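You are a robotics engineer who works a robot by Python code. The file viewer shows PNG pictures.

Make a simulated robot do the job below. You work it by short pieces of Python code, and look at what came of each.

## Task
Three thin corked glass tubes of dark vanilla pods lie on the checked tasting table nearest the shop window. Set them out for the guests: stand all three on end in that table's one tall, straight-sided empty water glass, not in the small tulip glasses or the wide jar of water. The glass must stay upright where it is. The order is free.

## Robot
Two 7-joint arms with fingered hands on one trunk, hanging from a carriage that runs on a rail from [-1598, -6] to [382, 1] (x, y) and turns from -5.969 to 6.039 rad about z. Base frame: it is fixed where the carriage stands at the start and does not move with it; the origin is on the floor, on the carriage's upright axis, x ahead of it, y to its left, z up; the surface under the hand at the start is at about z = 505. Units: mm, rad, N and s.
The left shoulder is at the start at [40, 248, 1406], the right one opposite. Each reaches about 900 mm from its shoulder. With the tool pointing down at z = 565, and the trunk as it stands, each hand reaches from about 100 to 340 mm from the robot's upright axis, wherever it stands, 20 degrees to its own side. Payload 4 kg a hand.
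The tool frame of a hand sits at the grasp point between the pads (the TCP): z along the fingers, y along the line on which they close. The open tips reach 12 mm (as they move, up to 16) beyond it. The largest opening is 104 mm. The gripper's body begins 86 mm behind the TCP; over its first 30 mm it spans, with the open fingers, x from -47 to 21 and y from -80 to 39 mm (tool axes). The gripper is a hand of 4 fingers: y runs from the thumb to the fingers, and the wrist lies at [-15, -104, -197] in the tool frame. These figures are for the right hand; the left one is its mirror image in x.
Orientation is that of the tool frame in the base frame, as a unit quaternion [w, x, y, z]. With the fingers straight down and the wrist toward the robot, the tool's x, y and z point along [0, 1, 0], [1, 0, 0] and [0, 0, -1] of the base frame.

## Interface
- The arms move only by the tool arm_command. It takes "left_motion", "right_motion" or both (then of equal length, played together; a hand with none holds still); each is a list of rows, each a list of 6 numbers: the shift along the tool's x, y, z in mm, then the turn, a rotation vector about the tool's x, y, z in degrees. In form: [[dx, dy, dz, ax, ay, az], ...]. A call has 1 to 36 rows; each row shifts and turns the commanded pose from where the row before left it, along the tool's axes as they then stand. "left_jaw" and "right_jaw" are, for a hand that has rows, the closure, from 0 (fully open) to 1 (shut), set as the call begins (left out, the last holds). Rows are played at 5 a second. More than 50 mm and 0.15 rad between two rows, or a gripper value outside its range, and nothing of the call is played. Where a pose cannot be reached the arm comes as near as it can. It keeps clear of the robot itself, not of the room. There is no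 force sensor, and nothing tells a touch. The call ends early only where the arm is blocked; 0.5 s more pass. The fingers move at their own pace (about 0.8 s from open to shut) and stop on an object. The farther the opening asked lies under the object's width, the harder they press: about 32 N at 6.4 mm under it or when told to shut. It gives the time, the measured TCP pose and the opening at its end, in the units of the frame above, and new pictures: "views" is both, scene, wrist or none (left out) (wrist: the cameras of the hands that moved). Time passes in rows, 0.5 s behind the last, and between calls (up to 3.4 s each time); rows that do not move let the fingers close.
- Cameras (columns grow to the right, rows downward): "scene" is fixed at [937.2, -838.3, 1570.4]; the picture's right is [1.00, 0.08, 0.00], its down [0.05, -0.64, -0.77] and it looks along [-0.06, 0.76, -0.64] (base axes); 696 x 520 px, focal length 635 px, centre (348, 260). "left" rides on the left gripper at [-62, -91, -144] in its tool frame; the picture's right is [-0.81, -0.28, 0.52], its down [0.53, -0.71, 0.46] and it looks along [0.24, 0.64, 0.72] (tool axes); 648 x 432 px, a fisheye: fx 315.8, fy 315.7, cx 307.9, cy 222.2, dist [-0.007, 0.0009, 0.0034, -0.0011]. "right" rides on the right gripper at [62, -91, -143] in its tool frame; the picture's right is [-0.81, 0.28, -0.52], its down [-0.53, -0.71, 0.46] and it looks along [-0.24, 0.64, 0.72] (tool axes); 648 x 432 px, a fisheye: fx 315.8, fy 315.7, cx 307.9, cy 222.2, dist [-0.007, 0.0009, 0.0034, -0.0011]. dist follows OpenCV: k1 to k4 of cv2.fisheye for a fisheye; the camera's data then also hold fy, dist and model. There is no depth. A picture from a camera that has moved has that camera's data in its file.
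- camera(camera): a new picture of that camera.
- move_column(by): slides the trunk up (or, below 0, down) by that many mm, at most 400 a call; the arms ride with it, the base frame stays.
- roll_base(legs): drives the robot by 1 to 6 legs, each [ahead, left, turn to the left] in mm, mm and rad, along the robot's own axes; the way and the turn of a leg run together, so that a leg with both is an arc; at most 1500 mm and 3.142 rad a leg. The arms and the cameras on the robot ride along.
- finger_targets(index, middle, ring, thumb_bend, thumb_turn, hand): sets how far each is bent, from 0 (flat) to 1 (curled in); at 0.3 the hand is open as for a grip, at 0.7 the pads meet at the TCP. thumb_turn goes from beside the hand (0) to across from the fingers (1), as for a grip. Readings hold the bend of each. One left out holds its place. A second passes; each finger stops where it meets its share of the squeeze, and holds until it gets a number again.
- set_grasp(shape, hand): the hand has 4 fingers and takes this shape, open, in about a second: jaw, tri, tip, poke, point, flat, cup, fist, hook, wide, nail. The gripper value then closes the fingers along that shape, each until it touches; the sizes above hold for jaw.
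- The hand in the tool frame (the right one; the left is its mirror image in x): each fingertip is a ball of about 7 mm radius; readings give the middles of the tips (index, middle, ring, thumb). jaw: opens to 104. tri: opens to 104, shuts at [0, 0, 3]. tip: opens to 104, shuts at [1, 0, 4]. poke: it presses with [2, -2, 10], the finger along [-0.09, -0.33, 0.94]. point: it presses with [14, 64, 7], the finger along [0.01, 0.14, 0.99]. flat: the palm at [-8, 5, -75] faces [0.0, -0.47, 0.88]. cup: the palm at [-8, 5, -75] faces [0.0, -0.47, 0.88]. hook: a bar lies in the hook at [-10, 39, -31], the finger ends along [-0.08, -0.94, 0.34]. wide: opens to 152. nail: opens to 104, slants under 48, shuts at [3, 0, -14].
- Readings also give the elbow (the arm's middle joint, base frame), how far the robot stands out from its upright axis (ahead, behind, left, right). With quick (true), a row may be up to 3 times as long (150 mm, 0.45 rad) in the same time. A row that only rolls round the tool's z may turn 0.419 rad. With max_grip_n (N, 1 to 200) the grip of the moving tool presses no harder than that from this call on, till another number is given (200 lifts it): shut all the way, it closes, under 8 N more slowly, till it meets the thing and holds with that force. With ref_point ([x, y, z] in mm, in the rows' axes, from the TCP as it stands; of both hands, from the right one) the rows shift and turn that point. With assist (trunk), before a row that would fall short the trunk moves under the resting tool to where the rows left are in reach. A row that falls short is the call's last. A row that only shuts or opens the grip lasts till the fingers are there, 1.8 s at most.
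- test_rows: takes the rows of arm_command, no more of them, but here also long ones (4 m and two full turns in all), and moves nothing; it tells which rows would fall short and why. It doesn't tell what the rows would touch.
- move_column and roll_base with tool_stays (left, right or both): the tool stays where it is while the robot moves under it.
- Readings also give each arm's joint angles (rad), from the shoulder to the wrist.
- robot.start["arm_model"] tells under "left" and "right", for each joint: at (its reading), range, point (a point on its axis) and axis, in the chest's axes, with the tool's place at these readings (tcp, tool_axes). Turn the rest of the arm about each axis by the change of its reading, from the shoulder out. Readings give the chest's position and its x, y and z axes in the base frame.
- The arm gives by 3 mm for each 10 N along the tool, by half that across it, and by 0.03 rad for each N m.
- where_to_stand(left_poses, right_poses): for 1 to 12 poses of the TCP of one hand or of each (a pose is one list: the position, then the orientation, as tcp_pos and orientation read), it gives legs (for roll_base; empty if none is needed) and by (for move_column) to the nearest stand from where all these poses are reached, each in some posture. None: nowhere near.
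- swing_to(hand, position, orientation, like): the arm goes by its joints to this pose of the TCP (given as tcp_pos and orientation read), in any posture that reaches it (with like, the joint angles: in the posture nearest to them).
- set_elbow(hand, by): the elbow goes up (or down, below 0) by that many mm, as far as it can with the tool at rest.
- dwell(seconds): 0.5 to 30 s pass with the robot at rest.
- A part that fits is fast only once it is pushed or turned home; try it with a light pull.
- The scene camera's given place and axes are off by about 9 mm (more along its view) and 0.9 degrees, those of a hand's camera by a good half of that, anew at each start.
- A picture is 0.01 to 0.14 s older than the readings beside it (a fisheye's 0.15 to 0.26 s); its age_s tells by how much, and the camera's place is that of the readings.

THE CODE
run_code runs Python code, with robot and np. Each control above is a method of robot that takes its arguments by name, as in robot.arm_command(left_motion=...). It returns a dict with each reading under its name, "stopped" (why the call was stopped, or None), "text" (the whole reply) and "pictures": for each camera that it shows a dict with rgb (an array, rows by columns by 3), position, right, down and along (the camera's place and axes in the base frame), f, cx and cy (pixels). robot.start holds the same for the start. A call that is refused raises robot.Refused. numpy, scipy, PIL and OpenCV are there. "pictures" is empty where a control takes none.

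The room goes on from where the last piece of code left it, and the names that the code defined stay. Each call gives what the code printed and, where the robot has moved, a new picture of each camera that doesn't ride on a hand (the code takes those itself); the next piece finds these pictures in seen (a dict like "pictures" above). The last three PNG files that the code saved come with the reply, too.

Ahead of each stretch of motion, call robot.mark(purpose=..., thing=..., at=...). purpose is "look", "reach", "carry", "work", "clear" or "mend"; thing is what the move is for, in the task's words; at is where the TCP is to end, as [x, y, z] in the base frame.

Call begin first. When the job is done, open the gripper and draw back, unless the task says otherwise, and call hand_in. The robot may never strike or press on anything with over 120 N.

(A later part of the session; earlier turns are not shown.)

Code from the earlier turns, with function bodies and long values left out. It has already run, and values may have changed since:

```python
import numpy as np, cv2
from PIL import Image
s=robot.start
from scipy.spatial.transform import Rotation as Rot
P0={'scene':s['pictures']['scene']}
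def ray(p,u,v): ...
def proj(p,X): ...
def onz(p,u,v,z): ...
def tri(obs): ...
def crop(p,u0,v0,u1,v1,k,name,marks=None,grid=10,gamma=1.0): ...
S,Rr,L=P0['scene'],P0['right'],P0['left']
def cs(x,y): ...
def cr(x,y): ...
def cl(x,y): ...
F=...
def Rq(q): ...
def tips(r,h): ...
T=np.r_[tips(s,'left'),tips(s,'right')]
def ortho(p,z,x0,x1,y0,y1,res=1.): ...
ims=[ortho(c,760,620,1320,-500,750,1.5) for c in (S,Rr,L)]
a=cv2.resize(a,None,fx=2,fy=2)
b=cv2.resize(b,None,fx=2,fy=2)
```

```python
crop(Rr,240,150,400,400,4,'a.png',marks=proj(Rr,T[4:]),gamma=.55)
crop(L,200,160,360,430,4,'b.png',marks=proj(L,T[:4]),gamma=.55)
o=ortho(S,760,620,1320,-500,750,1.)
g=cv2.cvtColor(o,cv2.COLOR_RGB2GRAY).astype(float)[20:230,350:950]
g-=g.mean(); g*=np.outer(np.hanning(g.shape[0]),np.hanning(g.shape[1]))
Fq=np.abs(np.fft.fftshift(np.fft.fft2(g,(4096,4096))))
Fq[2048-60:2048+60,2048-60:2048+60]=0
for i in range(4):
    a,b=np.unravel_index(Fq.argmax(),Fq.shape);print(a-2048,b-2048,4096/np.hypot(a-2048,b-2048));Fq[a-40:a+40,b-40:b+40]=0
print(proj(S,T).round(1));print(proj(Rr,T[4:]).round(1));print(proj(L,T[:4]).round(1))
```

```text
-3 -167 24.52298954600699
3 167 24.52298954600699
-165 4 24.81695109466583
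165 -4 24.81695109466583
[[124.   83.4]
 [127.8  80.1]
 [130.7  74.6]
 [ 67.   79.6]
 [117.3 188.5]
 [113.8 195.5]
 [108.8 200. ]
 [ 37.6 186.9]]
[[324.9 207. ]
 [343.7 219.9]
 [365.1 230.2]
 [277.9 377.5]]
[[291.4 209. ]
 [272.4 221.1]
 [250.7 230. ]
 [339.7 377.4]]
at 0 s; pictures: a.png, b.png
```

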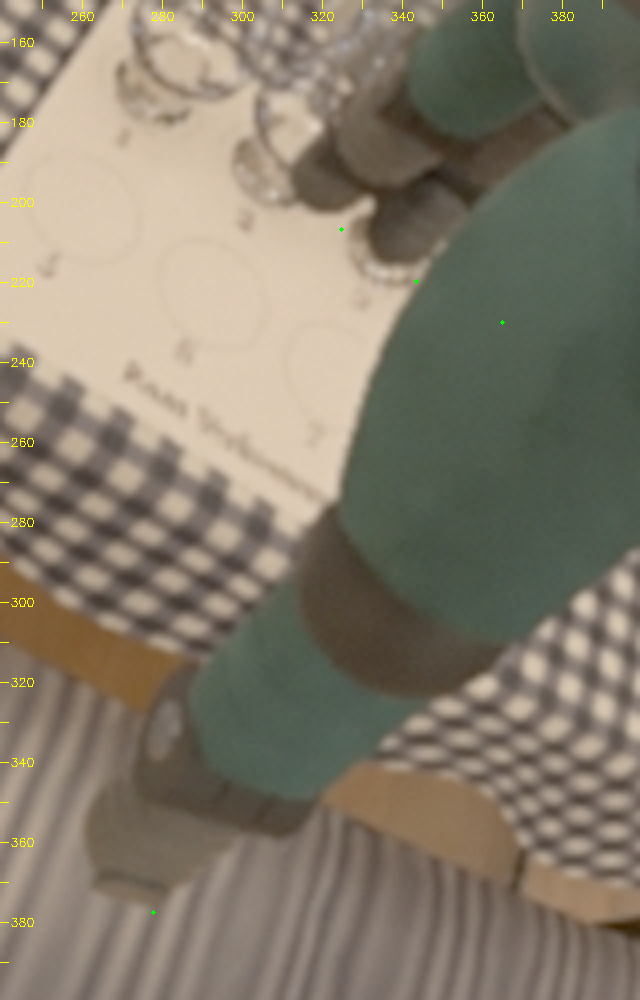

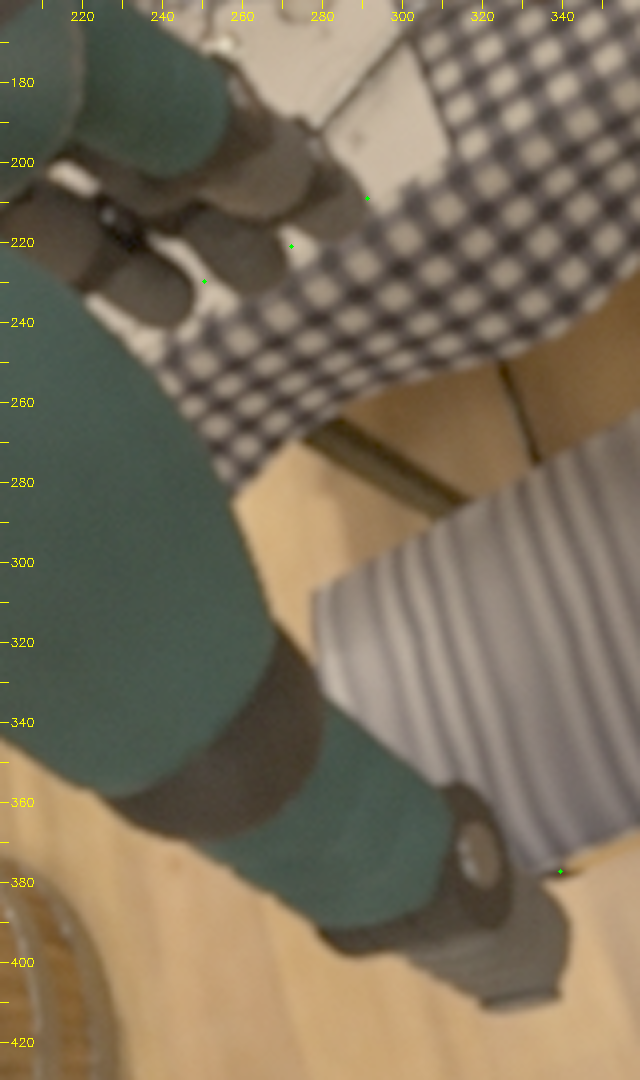

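```python
from scipy.optimize import least_squares
from scipy.ndimage import gaussian_filter
def corr(p,m,e=None):
    R=np.c_[p['right'],p['down'],p['along']]
    U,_,Vt=np.linalg.svd(R);R=U@Vt
    pos=np.array(p['position'],float)+R@m[:3]
    R=R@Rot.from_rotvec(m[3:]).as_matrix()
    if e is not None:
        pos=pos+e[:3]; R=Rot.from_rotvec(e[3:]).as_matrix()@R
    q=dict(p);q.update(position=pos,right=R[:,0],down=R[:,1],along=R[:,2]);return q
PICS={'S':('scene',S),'R0':('right',Rr),'L0':('left',L)}
OBS=[]  # (pic,point,u,v,sigma)
for k,v in F.items():
    for n,x in zip(('S','R0','L0'),v):
        if x is not None and not k.startswith('end'): OBS.append((n,k,x[0],x[1],1.0 if k!='p3' else 3))
KN=[('R0',T[4],322.5,192.5,2.),('R0',T[5],341,206,2.),('R0',T[7],277,358,3),
    ('L0',T[0],281,209,2.),('L0',T[1],261.5,223,2.),('L0',T[2],238,231.5,2.),('L0',T[3],327,394,3),
    ('S',T[0],127.5,86,1.),('S',T[3],68.7,82.5,1.),('S',T[6],113,203.3,1.),('S',T[7],39.5,191,1.)]
GRID={}
CAL={'scene':np.zeros(6),'left':np.zeros(6),'right':np.zeros(6),'g':np.array([760,24.8,24.6,0.02,0,0.]),'e':{},'pts':{}}
def gridxyz(g,ij):
    c,s_=np.cos(g[3]),np.sin(g[3]); a=ij[:,0]*g[1]+g[4]; b=ij[:,1]*g[2]+g[5]
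    return np.c_[950+c*a-s_*b,s_*a+c*b,np.full(len(ij),g[0])]
def cam(n): return corr(PICS[n][1],CAL[PICS[n][0]],CAL['e'].get(n))
def BA(verbose=True):
    names=sorted({o[1] for o in OBS}); pn=[n for n in PICS if PICS[n][0]!='scene']
    for k in names:
        if k not in CAL['pts']: CAL['pts'][k]=tri([(cam(o[0]),o[2],o[3]) for o in OBS if o[1]==k])[0]
    x0=np.r_[CAL['scene'],CAL['left'],CAL['right'],CAL['g'],np.concatenate([CAL['e'].get(n,np.zeros(6)) for n in pn]),np.concatenate([CAL['pts'][k] for k in names])]
    def un(x):
        d={'scene':x[:6],'left':x[6:12],'right':x[12:18],'g':x[18:24]}
        d['e']={n:x[24+6*i:30+6*i] for i,n in enumerate(pn)};o=24+6*len(pn)
        d['pts']={k:x[o+3*i:o+3*i+3] for i,k in enumerate(names)};return d
    def res(x,parts=False):
        d=un(x);C={n:corr(p,d[c],d['e'].get(n)) for n,(c,p) in PICS.items()}
        r={'prior':np.r_[d['scene']/[7,7,12,.012,.012,.012],d['left']/[5,5,7,.009,.009,.009],d['right']/[5,5,7,.009,.009,.009]]}
        r['e']=np.concatenate([d['e'][n]/[.7,.7,.7,.002,.002,.002] for n in pn])
        r['obs']=np.concatenate([(proj(C[n],d['pts'][k])[0]-[u,v])/sg for n,k,u,v,sg in OBS])
        r['kn']=np.concatenate([(proj(C[n],X)[0]-[u,v])/sg for n,X,u,v,sg in KN])
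        r['flat']=np.array([(d['pts'][k][2]-d['g'][0]-.5)/1. for k in names if k[0]=='p'])
        for n,(ij,uv) in GRID.items(): r['g'+n]=((proj(C[n],gridxyz(d['g'],ij))-uv)/.7).ravel()
        if not GRID: r['gp']=d['g'][1:]-CAL['g'][1:]
        return r if parts else np.concatenate(list(r.values()))
    sol=least_squares(res,x0,loss='soft_l1',x_scale='jac')
    CAL.update(un(sol.x))
    if verbose:
        for k in('scene','left','right','g'):print(k,CAL[k].round(4))
        print({k:round(float(np.sqrt((v**2).mean())),2) for k,v in res(sol.x,True).items()})
        try: print('sd',np.sqrt(np.diag(np.linalg.inv(sol.jac.T@sol.jac)))[:24].round(3))
        except Exception as e: print(e)
    return res(sol.x,True)
np.set_printoptions(suppress=True,linewidth=160)
r=BA()
print(r['kn'].round(1))
for k,v in CAL['pts'].items(): print(k,v.round(1))
ims=[ortho(cam(c),CAL['g'][0],620,1320,-500,750,1.5) for c in PICS]
Image.fromarray((255*(np.vstack(ims)/255.)**.7).astype(np.uint8)).save('b.png')
```

```text
scene [-6.3552 -1.3177  9.3784  0.0038 -0.002   0.0034]
left [ 5.4766 -2.2182 13.7236 -0.0057  0.0024 -0.0089]
right [ 0.8714  8.2436 -2.7353 -0.0068  0.0022  0.0069]
g [763.7352  24.8     24.6      0.02    -0.      -0.    ]
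{'prior': 0.83, 'e': 0.1, 'obs': 0.4, 'kn': 0.39, 'flat': 0.2, 'gp': 0.0}
sd [ 6.285  4.037 10.151  0.004  0.005  0.005  1.571  1.813  2.601  0.007  0.006  0.006  1.591  1.987  2.85   0.007  0.006  0.005  4.106  1.     1.     1.
  1.     1.   ]
[-0.   0.2  0.1 -0.1 -0.2  0.2 -0.   0.3 -0.2 -0.4  0.1 -0.1  0.3 -0.1 -0.9  0.2  0.6  0.1 -0.8  0.3  0.8 -0.4]
b1 [721.6 275.5 777.2]
b2 [860.  277.2 776.9]
b3 [860.8  20.6 776.2]
b4 [721.8  20.9 776.1]
cookie [1010.7  334.5  766.8]
corkA [766.4 310.2 776.5]
corkB [872.4 149.2 791.4]
corkC [869.5  93.1 775.6]
p1 [672.5 346.7 764. ]
p2 [885.2 343.4 764.5]
p3 [666.3 -46.4 764.3]
p4 [876.8 -50.8 764.1]
at 0 s; pictures: b.png
```

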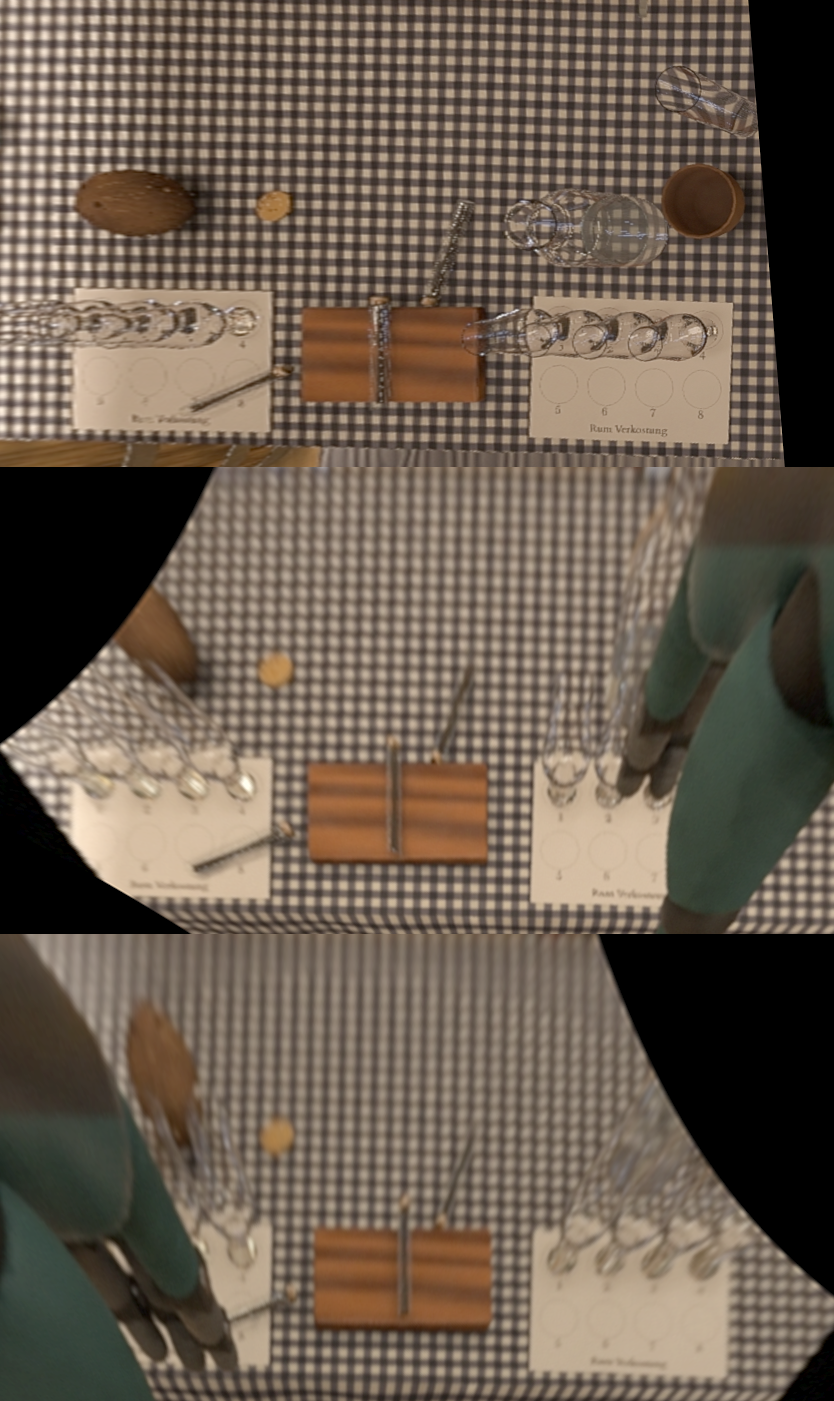

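```python
from scipy.ndimage import maximum_filter
def detect(n,box=(690,1280,-620,640),thr=.9):
    p=cam(n);g=CAL['g'];x0,x1,y0,y1=box
    o=ortho(p,g[0],x0,x1,y0,y1,1.)
    gr=cv2.cvtColor(o,cv2.COLOR_RGB2GRAY).astype(np.float32)
    k=np.arange(-22,23);w=lambda t,P:np.cos(2*np.pi*t/P)
    I,J=np.meshgrid(k,k,indexing='ij');a=np.cos(g[3])*I+np.sin(g[3])*J;b=-np.sin(g[3])*I+np.cos(g[3])*J
    tp=((1+.6*w(a,g[1]))*(1+.6*w(b,g[2]))).astype(np.float32)
    m=cv2.matchTemplate(gr,tp,cv2.TM_CCOEFF_NORMED)
    pk=np.argwhere((m==maximum_filter(m,15))&(m>thr))
    out=[]
    for i,j in pk:
        if not(0<i<m.shape[0]-1 and 0<j<m.shape[1]-1):continue
        di=.5*(m[i-1,j]-m[i+1,j])/(m[i-1,j]-2*m[i,j]+m[i+1,j]);dj=.5*(m[i,j-1]-m[i,j+1])/(m[i,j-1]-2*m[i,j]+m[i,j+1])
        out.append([x1-(i+22+di),y1-(j+22+dj),g[0]])
    return np.array(out)
def toij(X,g):
    c,s_=np.cos(g[3]),np.sin(g[3]);x=X[:,0]-950;y=X[:,1]
    return np.c_[(c*x+s_*y-g[4])/g[1],(-s_*x+c*y-g[5])/g[2]]
X=detect('S');print(len(X))
best=None
for ang in np.arange(-.04,.04,.002):
  for P in np.arange(23.8,25.2,.04):
    ij=toij(X,[0,P,P,ang,0,0]);z=np.exp(2j*np.pi*ij).mean(0)
    for ax in (0,1):
        if best is None: best=[(0,),(0,)]
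        if abs(z[ax])>best[ax][0]: best[ax]=(abs(z[ax]),ang,P,np.angle(z[ax])/2/np.pi*P)
print(best)
```

```text
436
[(np.float64(0.9754560825972494), np.float64(-0.02599999999999999), np.float64(24.599999999999984), np.float64(6.2379184725563315)), (np.float64(0.9907567928081795), np.float64(-0.023999999999999987), np.float64(24.35999999999999), np.float64(8.906684841421672))]
at 0 s; pictures: none, as the robot has not moved
```

```python
CAL['g']=np.array([CAL['g'][0],24.6,24.36,-.025,6.24,8.9])
def addgrid(n,tol=.25,maxn=150,**kw):
    X=detect(n,**kw)
    if len(X)==0: print(n,'none');return
    ij=toij(X,CAL['g']);d=ij-np.round(ij)
    mo=np.angle(np.exp(2j*np.pi*d).mean(0))/2/np.pi
    r=np.round(ij-mo);ok=(np.abs(ij-mo-r)<tol).all(1)
    uv=proj(cam(n),X)
    if PICS[n][0]!='scene': ok&=(np.hypot(uv[:,0]-308,uv[:,1]-222)<310)&(np.linalg.norm(X-cam(n)['position'],axis=1)<900)
    idx=np.where(ok)[0]
    if len(idx)>maxn: idx=np.random.RandomState(0).choice(idx,maxn,replace=False)
    print(n,len(X),len(idx),'offset',(mo*24.5).round(1))
    GRID[n]=(r[idx],uv[idx])
for n in PICS: addgrid(n)
r=BA()
for n in PICS: addgrid(n,tol=.15)
r=BA()
for k,v in CAL['pts'].items(): print(k,v.round(1))
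Sc=cam('S');z0=CAL['g'][0]
ga=lambda x,y:(490+x/8-.5,400+y/8-.5)
rim=[ga(*q) for q in [(343,310),(365,250),(420,212),(490,201),(570,218),(650,265),(710,335),(733,410),(712,475),(660,512),(590,524),(500,505),(420,465),(362,395)]]
for H in (100,110,120,130,140):
    Q=np.array([onz(Sc,u,v,z0+H) for u,v in rim])[:,:2]
    a=np.linalg.lstsq(np.c_[2*Q,np.ones(len(Q))],(Q**2).sum(1),rcond=None)[0];rr=np.sqrt(a[2]+a[0]**2+a[1]**2)
    print(H,a[:2].round(1),rr.round(1),np.std(np.linalg.norm(Q-a[:2],axis=1)).round(2))
    t=np.linspace(0,6.28,40)
    if H in(110,120,130):
        crop(Sc,490,400,620,520,6,f'g{H}.png',gamma=.7,marks=proj(Sc,np.c_[a[0]+rr*np.cos(t),a[1]+rr*np.sin(t),z0+0*t]))
```

```text
S 443 150 offset [0.1 0.1]
R0 331 150 offset [-2.8  0.2]
L0 127 100 offset [-3.   1.9]
scene [-1.9331  0.8589  9.3258  0.0065 -0.0047  0.0027]
left [ 5.1783 -0.9589 13.9033  0.0011  0.004  -0.014 ]
right [-0.2351 10.1752 -1.9233 -0.0008  0.0077  0.0088]
g [766.9247  24.5214  24.3727  -0.0251   7.239    7.7167]
{'prior': 0.91, 'e': 0.1, 'obs': 0.43, 'kn': 0.6, 'flat': 0.26, 'gS': 0.53, 'gR0': 0.29, 'gL0': 0.1}
sd [3.75  1.841 5.689 0.001 0.003 0.002 1.119 1.224 1.835 0.003 0.003 0.003 1.15  1.163 1.343 0.003 0.003 0.003 1.866 0.134 0.111 0.003 3.108 1.653]
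S 441 150 offset [ 0. -0.]
R0 331 150 offset [-0.1  0.3]
L0 129 97 offset [-0.  -0.3]
scene [-1.6506  0.9548  8.9782  0.0066 -0.0048  0.0027]
left [ 5.1747 -1.0024 13.8116  0.0011  0.004  -0.0141]
right [-0.3399 10.0987 -2.1879 -0.001   0.008   0.0087]
g [766.8526  24.5225  24.3829  -0.0249   7.4788   7.5967]
{'prior': 0.9, 'e': 0.1, 'obs': 0.43, 'kn': 0.61, 'flat': 0.25, 'gS': 0.52, 'gR0': 0.3, 'gL0': 0.1}
sd [3.737 1.831 5.613 0.001 0.003 0.002 1.121 1.23  1.842 0.003 0.003 0.003 1.147 1.145 1.354 0.003 0.003 0.003 1.859 0.132 0.11  0.003 3.082 1.636]
b1 [722.7 273.4 779.8]
b2 [860.9 275.1 780.2]
b3 [862.2  19.  779.8]
b4 [723.4  19.2 778.8]
cookie [1011.2  332.   770.9]
corkA [767.3 308.1 779.4]
corkB [873.6 147.4 794.8]
corkC [870.9  91.3 779.1]
p1 [673.3 344.1 767. ]
p2 [886.1 341.2 767.7]
p3 [667.9 -47.9 767.4]
p4 [878.7 -52.6 767.3]
100 [1156.6 -338.3] 29.8 0.51
110 [1153.4 -345.4] 29.4 0.5
120 [1150.2 -352.5] 29.0 0.5
130 [1147.  -359.6] 28.5 0.49
140 [1143.8 -366.7] 28.1 0.48
at 0 s; pictures: g110.png, g120.png, g130.png
```

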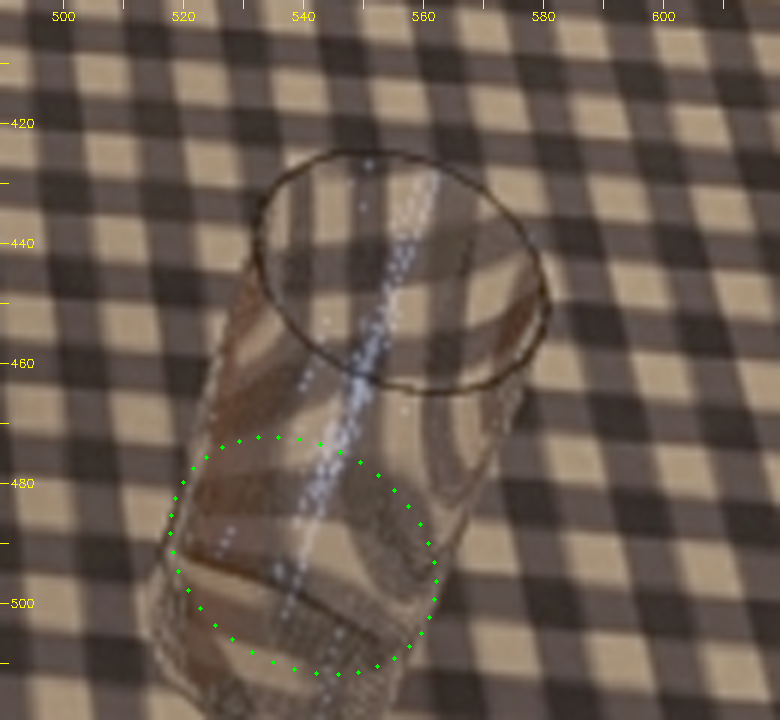

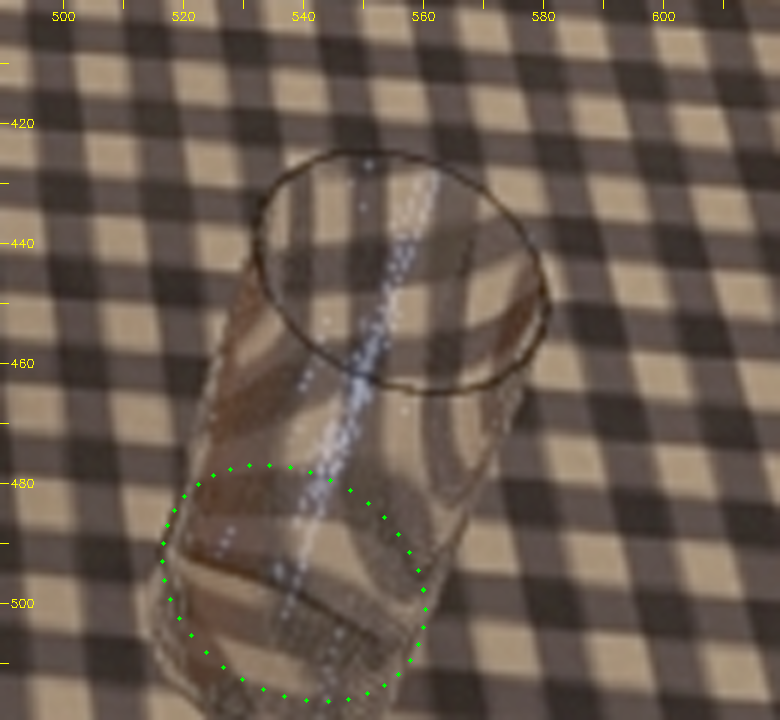

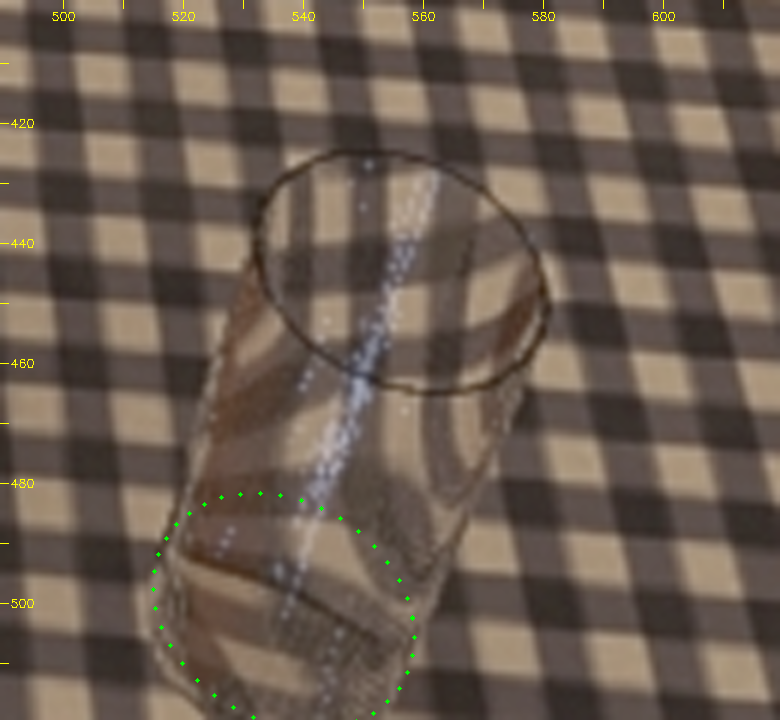

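```python
# average several scene pictures against the grain
def avgpic(c,n=6):
    ps=[robot.camera(camera=c)['pictures'][c] for _ in range(n)]
    p=dict(ps[-1]);p['rgb']=np.mean([q['rgb'] for q in ps],0).round().astype(np.uint8);return p
Sa=avgpic('scene',8);Sc=corr(Sa,CAL['scene'])
def strip(p,a,b,name=None,k=6,w=25,ext=25):
    a=np.array(a,float);b=np.array(b,float);d=(b-a)/np.linalg.norm(b-a);Ln=np.linalg.norm(b-a)
    v=(a+b)/2-p['position'];n=np.cross(d,v);n/=np.linalg.norm(n)
    ss=np.arange(-ext,Ln+ext,1/k);tt=np.arange(-w,w,1/k);TT,SS=np.meshgrid(tt,ss,indexing='ij')
    uv=proj(p,a+SS.ravel()[:,None]*d+TT.ravel()[:,None]*n).astype(np.float32)
    im=cv2.remap(p['rgb'],uv[:,0].reshape(SS.shape),uv[:,1].reshape(SS.shape),cv2.INTER_CUBIC)
    im=(255*(im/255.)**.65).astype(np.uint8)
    for q in range(-20,int(Ln+ext),10):
        x=int((q+ext)*k);cv2.line(im,(x,0),(x,10),(255,255,0),1);cv2.putText(im,str(q),(x-10,22),0,.4,(255,255,0),1)
    for q in range(-20,21,5):
        y=int((q+w)*k);cv2.line(im,(0,y),(10,y),(255,255,0),1);cv2.putText(im,str(q),(12,y+4),0,.4,(255,255,0),1)
    return im
TB={}
for k,z in(('A',z0+11),('B',z0+24),('C',z0+10.5)):
    a=onz(Sc,*F['cork'+k][0],z);b=onz(Sc,*F['end'+k][0],z);TB[k]=(a,b);print(k,a.round(1),b.round(1),np.linalg.norm(a-b).round(1))
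    print('  right cam',onz(cam('R0'),*F['cork'+k][1],z).round(1),onz(cam('R0'),*F['end'+k][1],z).round(1))
ims=[strip(Sc,TB[k][0],TB[k][0]+160*(TB[k][1]-TB[k][0])/np.linalg.norm(TB[k][1]-TB[k][0])) for k in 'ABC']
w=min(i.shape[1] for i in ims);Image.fromarray(np.vstack([i[:,:w] for i in ims])).save('a.png')
cb=lambda x,y:(260+x/4-.5,270+y/4-.5)
def vert(base,top):
    B=onz(Sc,*base,z0);hs=np.arange(0,300.);e=np.linalg.norm(proj(Sc,B+hs[:,None]*[0,0,1])-top,axis=1);return B.round(),hs[e.argmin()],e.min().round(1)
print('jar',vert(cb(602,520),cb(626,234)))
print('tulip4',vert(cb(186,722),cb(168,526)),'tulip1',vert(cb(270,290),cb(258,95)))
print('bowl',onz(Sc,*cb(727,748),z0+55))
print('third paper',onz(cam('R0'),464,372,z0),onz(cam('R0'),511,388,z0))
crop(Sc,490,400,620,520,8,'b.png',gamma=.7)
```

```text
A [767.1 310.9 777.9] [710.1 442.  777.9] 143.0
  right cam [767.8 308.6 777.9] [708.2 440.5 777.9]
B [872.7 150.2 790.9] [724.2 148.  790.9] 148.5
  right cam [879.3 149.6 790.9] [725.2 147.  790.9]
C [870.6  92.8 777.4] [1017.9   38.3  777.4] 157.0
  right cam [872.5  91.9 777.4] [1011.5   39.9  777.4]
jar (array([ 976., -203.,  767.]), np.float64(158.0), np.float64(0.5))
tulip4 (array([ 826., -306.,  767.]), np.float64(113.0), np.float64(0.5)) tulip1 (array([834., -92., 767.]), np.float64(113.0), np.float64(1.2))
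bowl [1014.99153097 -337.68013078  821.8526409 ]
third paper [ 632.38198101 -697.30440601  766.8526409 ] [ 648.06146448 -983.44936087  766.8526409 ]
at 0 s; pictures: a.png, b.png
```

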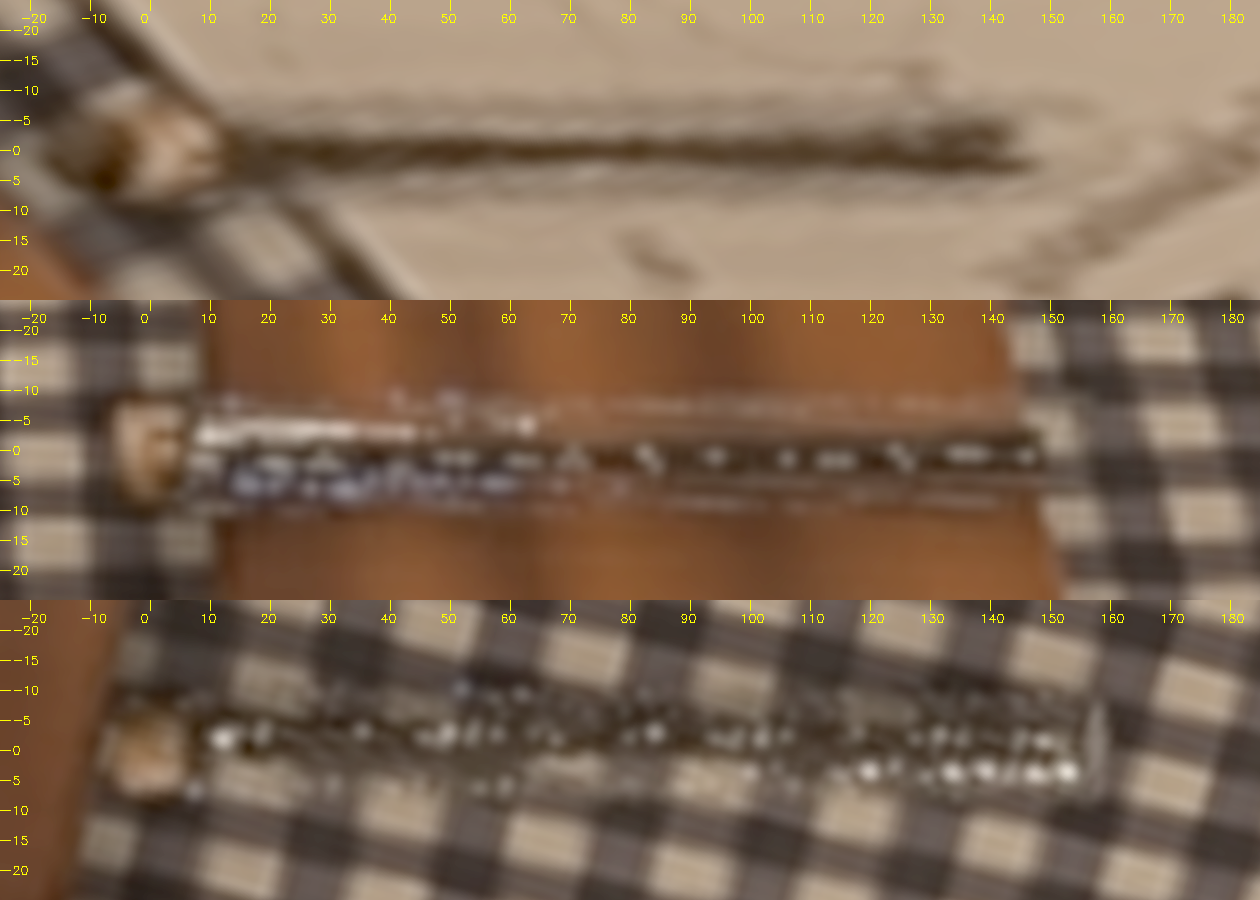

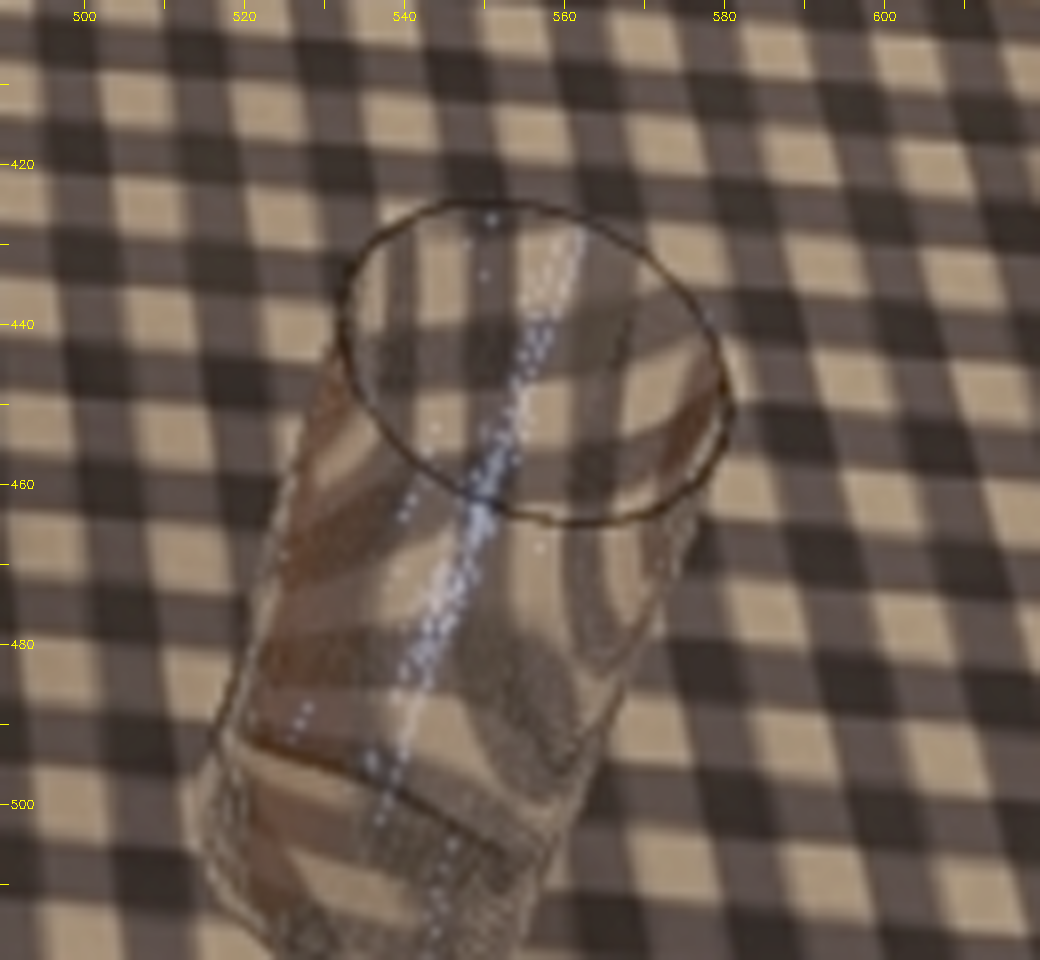

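```python
AM=s['arm_model']
def rotv(ax,a):
    ax=np.array(ax,float);ax/=np.linalg.norm(ax);K=np.array([[0,-ax[2],ax[1]],[ax[2],0,-ax[0]],[-ax[1],ax[0],0]]);return np.eye(3)+np.sin(a)*K+(1-np.cos(a))*K@K
def Rz(a): return rotv([0,0,1],a)
def fk(h,q,ch=(0,0,1406.6,0)):
    m=AM[h];R=np.eye(3);t=np.zeros(3);pts=[];axs=[]
    for i in range(7):
        p=np.array(m['point'][i]);a=np.array(m['axis'][i]);pts.append(R@p+t);axs.append(R@a)
        Ri=rotv(a,q[i]-m['at'][i]);t=R@(p-Ri@p)+t;R=R@Ri
    C=Rz(ch[3]);c=np.array(ch[:3],float)
    return C@(R@m['tcp']+t)+c,C@R@np.array(m['tool_axes']).T,np.array(pts)@C.T+c,np.array(axs)@C.T
def ik(h,pos,R,ch,q0,n=60,center=.05):
    rg=np.array(AM[h]['range']);q=np.array(q0,float);mid=rg.mean(1);hw=(rg[:,1]-rg[:,0])/2
    for it in range(n):
        p,Rc,pts,ax=fk(h,q,ch)
        e=np.r_[(pos-p)/300,Rot.from_matrix(R@Rc.T).as_rotvec()]
        J=np.vstack([np.cross(ax,p-pts).T/300,ax.T]);Ji=J.T@np.linalg.inv(J@J.T+1e-3*np.eye(6))
        u=(q-mid)/hw
        dq=Ji@e+(np.eye(7)-np.linalg.pinv(J)@J)@(-center*6*u**5/hw if it<n-6 else np.zeros(7))
        dq*=min(1,.3/max(np.abs(dq).max(),1e-9));q=np.clip(q+dq,rg[:,0],rg[:,1])
    p,Rc,pts,ax=fk(h,q,ch)
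    err=np.linalg.norm(pos-p)+300*np.linalg.norm(Rot.from_matrix(R@Rc.T).as_rotvec())
    return q,err,np.minimum(q-rg[:,0],rg[:,1]-q).min(),pts
def hd(a): a=np.radians(a);return np.array([np.cos(a),np.sin(a),0])
UP=np.array([0,0,1.])
def Rgrip(h,u,n,pitch):
    # u: tube axis toward the cork, n: unit normal from the hand to the tube; the hand leans to the cork by pitch
    th=np.radians(pitch);z=np.cos(th)*n-np.sin(th)*u;x=np.cos(th)*u+np.sin(th)*n
    if h=='left':x=-x
    return np.c_[x,np.cross(z,x),z]
def tubeu(k): a,b=TB[k];return (a-b)/np.linalg.norm(a-b)
G=np.array([1145,-363,z0])
Q0={h:np.array(AM[h]['at']) for h in('left','right')}
for h,k in(('left','A'),('right','C'),('left','B'),('right','B'),('right','A')):
    print(h,k)
    for zc in(1406,1300):
      for th in(-60,-40,-20,0,20,40,60):
        q,err,mg,pts=ik(h,TB[k][0]-14*tubeu(k),Rgrip(h,tubeu(k),-UP,20),(382,0,zc,np.radians(th)),Q0[h])
        if err<2: print('  ',zc,th,round(mg,2),q.round(2),pts[3].round())
```

```text
left A
   1406 -60 0.06 [-1.09 -0.08  0.42  1.81 -0.53 -0.85  1.43] [ 467.  320. 1231.]
   1406 -40 0.27 [-0.88  0.12  0.26  1.85 -0.54 -0.98  1.23] [ 426.  346. 1178.]
   1406 -20 0.57 [-0.58  0.33 -0.05  1.78 -0.53 -1.1   1.11] [ 405.  366. 1133.]
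   1406 0 0.76 [-0.22  0.36 -0.38  1.62 -0.51 -1.13  0.97] [ 382.  352. 1100.]
   1406 20 0.65 [ 0.11  0.25 -0.73  1.37 -0.47 -1.08  0.89] [ 369.  324. 1091.]
   1406 40 0.44 [ 0.4   0.03 -1.1   1.05 -0.37 -0.98  0.88] [ 370.  294. 1112.]
   1406 60 0.04 [ 0.56 -0.37 -1.38  0.53 -0.28 -0.74  0.87] [ 392.  225. 1161.]
   1300 -40 0.14 [-1.01 -0.02  0.4   2.22 -0.42 -1.09  0.95] [ 377.  335. 1103.]
   1300 -20 0.37 [-0.7   0.28  0.09  2.14 -0.44 -1.27  0.88] [ 370.  368. 1043.]
   1300 0 0.54 [-0.3   0.4  -0.29  1.97 -0.43 -1.35  0.79] [ 361.  365. 1002.]
   1300 20 0.68 [ 0.07  0.3  -0.65  1.74 -0.39 -1.33  0.69] [350. 336. 987.]
   1300 40 0.53 [ 0.38  0.13 -1.02  1.45 -0.28 -1.25  0.68] [ 346.  315. 1004.]
   1300 60 0.26 [ 0.6  -0.14 -1.35  1.13 -0.13 -1.11  0.68] [ 345.  279. 1042.]
right C
   1406 0 0.44 [ 0.54  0.04 -1.24  0.93  0.36 -0.45 -0.25] [ 598. -232. 1132.]
   1406 20 0.75 [ 0.26  0.34 -0.89  1.31  0.11 -0.56 -0.05] [ 628. -267. 1108.]
   1406 40 0.94 [-0.09  0.55 -0.56  1.57 -0.07 -0.59  0.21] [ 672. -284. 1120.]
   1406 60 0.63 [-0.52  0.66 -0.25  1.74 -0.3  -0.57  0.62] [ 732. -277. 1165.]
   1300 -20 0.22 [ 0.71 -0.18 -1.42  0.99  0.62 -0.64 -0.43] [ 561. -234. 1066.]
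   1300 0 0.57 [ 0.53  0.17 -1.14  1.37  0.35 -0.78 -0.23] [ 598. -277. 1027.]
   1300 20 0.84 [ 0.23  0.44 -0.8   1.68  0.19 -0.85 -0.11] [ 630. -299. 1010.]
   1300 40 0.59 [-0.15  0.68 -0.47  1.93  0.07 -0.84  0.14] [ 686. -319. 1037.]
   1300 60 0.41 [-0.71  0.75 -0.05  2.1  -0.09 -0.76  0.47] [ 743. -314. 1100.]
left B
   1406 -60 0.17 [-0.22 -0.09  0.77  1.58 -0.46 -1.83  1.71] [ 586.  130. 1084.]
   1406 -40 0.17 [ 0.01 -0.09  0.46  1.4  -0.64 -1.84  1.7 ] [ 587.  133. 1082.]
   1406 -20 0.17 [ 0.26 -0.07  0.04  1.06 -0.58 -1.84  1.81] [ 602.  162. 1101.]
   1406 0 0.14 [ 0.77 -0.26 -0.42  0.18 -0.32 -1.56  2.01] [ 657.  152. 1203.]
   1300 -60 0.1 [-0.02 -0.3   1.03  1.92 -0.83 -1.91  1.3 ] [561.  45. 982.]
   1300 -40 0.04 [ 0.06 -0.26  0.59  1.75 -0.92 -1.97  1.39] [563.  85. 984.]
   1300 -20 0.0 [ 0.21 -0.24  0.19  1.45 -0.9  -2.01  1.5 ] [569. 121. 996.]
right B
   1406 60 0.11 [ 0.38 -0.17  0.6   1.02 -0.72 -1.89  2.07] [ 654.   53. 1115.]
right A
   1406 60 0.39 [ 0.62  0.37 -0.98  0.75  1.58 -1.3  -2.61] [ 795.   34. 1162.]
   1300 40 0.46 [ 0.91  0.06 -1.23  0.66  1.64 -1.47 -2.54] [ 768.   12. 1108.]
   1300 60 0.65 [ 0.64  0.61 -1.    1.24  1.63 -1.36 -2.3 ] [ 850.  -16. 1084.]
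at 0 s; pictures: none, as the robot has not moved
```

```python
for h,ths,hs in(('right',(0,20,40),(-20,0,20,40,60,80,100)),('left',(-40,-60,-80,-100),(-40,-60,-80,-100,-120,-140))):
  for zc in(1406,1300,1200):
    for th in ths:
        out=[]
        for hh in hs:
            q,err,mg,pts=ik(h,G+[0,0,160],Rgrip(h,UP,hd(hh),20),(382,0,zc,np.radians(th)),Q0[h])
            if err<2: out.append((hh,round(float(mg),2),round(float(q[3]),2),round(float(q[6]),1)))
        print(h,zc,th,out)
```

```text
right 1406 0 [(20, 0.4, 0.54, 1.0)]
right 1406 20 [(0, 0.18, 1.02, 1.2), (20, 0.47, 1.08, 1.2), (40, 0.9, 0.94, 1.2), (60, 0.39, 0.43, -0.6)]
right 1406 40 [(0, 0.32, 1.28, 1.6), (20, 0.53, 1.27, 1.4), (40, 0.68, 1.11, 1.5), (60, 0.69, 0.72, 1.9)]
right 1300 0 [(0, 0.34, 1.01, 2.7), (20, 0.36, 1.12, 1.6), (40, 0.7, 1.01, 0.6), (60, 0.55, 0.58, -0.2)]
right 1300 20 [(-20, 0.24, 1.21, 2.8), (0, 0.4, 1.42, 2.4), (20, 0.48, 1.47, 1.5), (40, 0.83, 1.36, 0.8), (60, 0.88, 1.08, 0.0), (80, 0.38, 0.41, -0.4)]
right 1300 40 [(-20, 0.38, 1.5, 2.6), (0, 0.36, 1.64, 2.1), (20, 0.52, 1.63, 1.5), (40, 0.6, 1.49, 1.1), (60, 0.87, 1.21, -0.0), (80, 0.68, 0.72, -0.3)]
right 1200 0 [(-20, 0.32, 1.01, 2.7), (0, 0.47, 1.3, 2.3), (20, 0.53, 1.39, 1.8), (40, 0.66, 1.29, 0.9), (60, 0.7, 1.0, 0.2)]
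right 1200 20 [(-20, 0.49, 1.47, 2.5), (0, 0.51, 1.66, 2.1), (20, 0.58, 1.7, 1.6), (40, 0.75, 1.6, 0.9), (60, 0.88, 1.35, 0.4), (80, 0.8, 0.92, -0.0)]
right 1200 40 [(-20, 0.49, 1.74, 2.3), (0, 0.48, 1.87, 2.0), (20, 0.57, 1.87, 1.5), (40, 0.73, 1.73, 0.9), (60, 0.88, 1.47, 0.3), (80, 0.77, 1.08, -0.0)]
left 1406 -40 []
left 1406 -60 [(-40, 0.24, 0.51, 0.6), (-60, 0.23, 0.83, 0.8), (-80, 0.7, 0.82, 0.9), (-100, 0.42, 0.46, -0.6)]
left 1406 -80 [(-40, 0.25, 1.07, 0.8), (-60, 0.32, 1.2, 1.0), (-80, 0.73, 1.15, 0.9), (-100, 0.77, 0.91, -0.4)]
left 1406 -100 [(-40, 0.42, 1.28, 0.9), (-60, 0.41, 1.33, 0.9), (-80, 0.68, 1.23, 1.0), (-100, 0.37, 0.96, 1.7)]
left 1300 -40 [(-80, 0.42, 0.78, 1.2), (-100, 0.28, 0.31, -0.4)]
left 1300 -60 [(-40, 0.27, 1.1, 2.7), (-60, 0.27, 1.28, 2.0), (-80, 0.57, 1.28, 1.2), (-100, 0.83, 1.08, 0.3), (-120, 0.56, 0.59, -0.3)]
left 1300 -80 [(-40, 0.13, 1.46, 1.3), (-60, 0.29, 1.57, 1.5), (-80, 0.6, 1.53, 1.1), (-100, 0.9, 1.34, 0.3), (-120, 0.95, 0.98, -0.1)]
left 1300 -100 [(-40, 0.33, 1.64, 1.2), (-60, 0.35, 1.69, 1.2), (-80, 0.54, 1.6, 0.9), (-100, 0.15, 1.38, 2.0), (-120, 0.83, 1.0, -0.2)]
left 1200 -40 [(-40, 0.29, 0.84, 2.7), (-60, 0.42, 1.1, 2.3), (-80, 0.52, 1.12, 1.5), (-100, 0.64, 0.89, 0.5)]
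left 1200 -60 [(-40, 0.47, 1.37, 2.4), (-60, 0.52, 1.53, 2.0), (-80, 0.64, 1.53, 1.4), (-100, 0.87, 1.36, 0.7), (-120, 0.95, 1.0, 0.1)]
left 1200 -80 [(-40, 0.44, 1.7, 2.2), (-60, 0.48, 1.8, 1.8), (-80, 0.64, 1.76, 1.2), (-100, 0.9, 1.58, 0.7), (-120, 1.07, 1.27, 0.2), (-140, 0.7, 0.76, -0.2)]
left 1200 -100 [(-40, 0.32, 1.88, 1.7), (-60, 0.42, 1.92, 1.4), (-80, 0.56, 1.83, 1.1), (-100, 0.72, 1.62, 0.5), (-120, 0.77, 1.29, 0.1), (-140, 0.56, 0.79, -0.2)]
at 0 s; pictures: none, as the robot has not moved
```

```python
def best_ik(h,pos,R,ch):
    b=None
    for q0 in (Q0[h],np.array([0.2,.5,-.3,1.4,0,-.6,.5]),np.array([0.2,.2,.3,1.4,-.6,-1.6,1.6])):
        r=ik(h,pos,R,ch,q0,n=50)
        if r[1]<2 and (b is None or r[2]>b[2]): b=r
    return b
pt=12
for zc in(1400,1350,1300):
  for th in(-45,-50,-55,-60,-65):
    ch=(382,0,zc,np.radians(th));o=[]
    for k in 'AB':
        for dz in(0,120):
            b=best_ik('left',TB[k][0]-10*tubeu(k)+[0,0,dz],Rgrip('left',tubeu(k),-UP,pt),ch);o.append(None if b is None else round(float(b[2]),2))
    for hh in(-95,-110):
        for dz in(160,320):
            b=best_ik('left',G+[0,0,dz],Rgrip('left',UP,hd(hh),pt),ch);o.append(None if b is None else round(float(b[2]),2))
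    print(zc,th,o)
```

```text
1400 -45 [0.17, 0.02, 0.22, 0.04, None, 0.9, None, 0.51]
1400 -50 [0.12, None, 0.23, 0.05, None, 1.03, None, 0.73]
1400 -55 [0.07, None, 0.23, 0.05, None, 1.11, None, 0.87]
1400 -60 [0.03, None, 0.24, 0.06, 0.36, 1.13, None, 0.96]
1400 -65 [None, None, 0.25, 0.06, 0.58, 1.16, None, 1.01]
1350 -45 [0.1, 0.0, 0.13, 0.0, None, 0.81, None, 0.73]
1350 -50 [0.05, None, 0.13, 0.01, 0.42, 0.87, None, 0.84]
1350 -55 [None, None, 0.14, 0.03, 0.65, 0.92, None, 0.95]
1350 -60 [None, None, 0.14, 0.05, 0.8, 0.97, 0.29, 1.04]
1350 -65 [None, None, 0.15, 0.04, 0.91, 1.01, 0.55, 1.1]
1300 -45 [0.04, None, 0.06, 0.0, 0.61, 0.74, None, 0.78]
1300 -50 [None, None, 0.07, 0.0, 0.79, 0.81, 0.19, 0.89]
1300 -55 [None, None, 0.07, 0.02, 0.93, 0.87, 0.58, 1.0]
1300 -60 [None, None, 0.07, None, 1.03, 0.92, 0.74, 1.11]
1300 -65 [None, None, 0.08, None, 1.12, 0.95, 0.86, 1.16]
at 0 s; pictures: none, as the robot has not moved
```

```python
def show(r,h=('left','right')):
    print('stopped',r['stopped'],'t',r['time_s'],'base',r['robot x, y, heading'],'chest',r['chest position'])
    for k in h: print(k,r[k+'_tcp_pos'],r[k+'_orientation'],'w',r[k+'_width'],r[k+'_shape'],'bend',r[k+'_bend'],'\n   tips',r[k+'_fingertips'],'\n   q',r[k+'_joint angles'],'elbow',r[k+'_elbow'])
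robot.mark(purpose='reach',thing='vanilla tube on the paper',at=[762,322,782])
st=robot.roll_base(legs=[[382,0,0]])
show(st)
def snap(c,name,n=3):
    p=avgpic(c,n);PICS[name]=(c,p);return p
snap('left','L1');snap('right','R1')
for n in('L1','R1'): Image.fromarray((255*(PICS[n][1]['rgb']/255.)**.75).astype(np.uint8)).resize((1296,864),Image.LANCZOS).save(n+'.png')
```

```text
stopped None t 2.6 base [378.2, -1.0, -0.009] chest [379.9, 1.9, 1406.9]
left [729.2, 298.5, 1043.9] [0.0, 0.708, 0.706, 0.001] w 103.5 jaw bend [0.3, 0.3, 0.3, 0.3, 0.97] 
   tips [[-5.7, 57.7, 3.4], [11.2, 59.2, 4.1], [27.9, 60.2, 0.0], [-0.3, -58.7, 1.9]] 
   q [-0.586, 0.691, 0.133, 2.505, 0.363, -1.23, 0.499] elbow [312.1, 462.4, 1182.5]
right [859.7, -97.8, 1058.6] [0.0, 0.709, 0.705, 0.0] w 103.8 jaw bend [0.3, 0.3, 0.3, 0.3, 0.97] 
   tips [[5.9, 58.1, 2.8], [-11.0, 58.9, 3.6], [-27.9, 58.9, -0.1], [-0.7, -58.9, 1.8]] 
   q [0.14, 0.124, -0.473, 2.087, -0.126, -1.581, 0.471] elbow [490.3, -271.6, 1091.6]
at 3 s; pictures: scene, L1.png, R1.png
```

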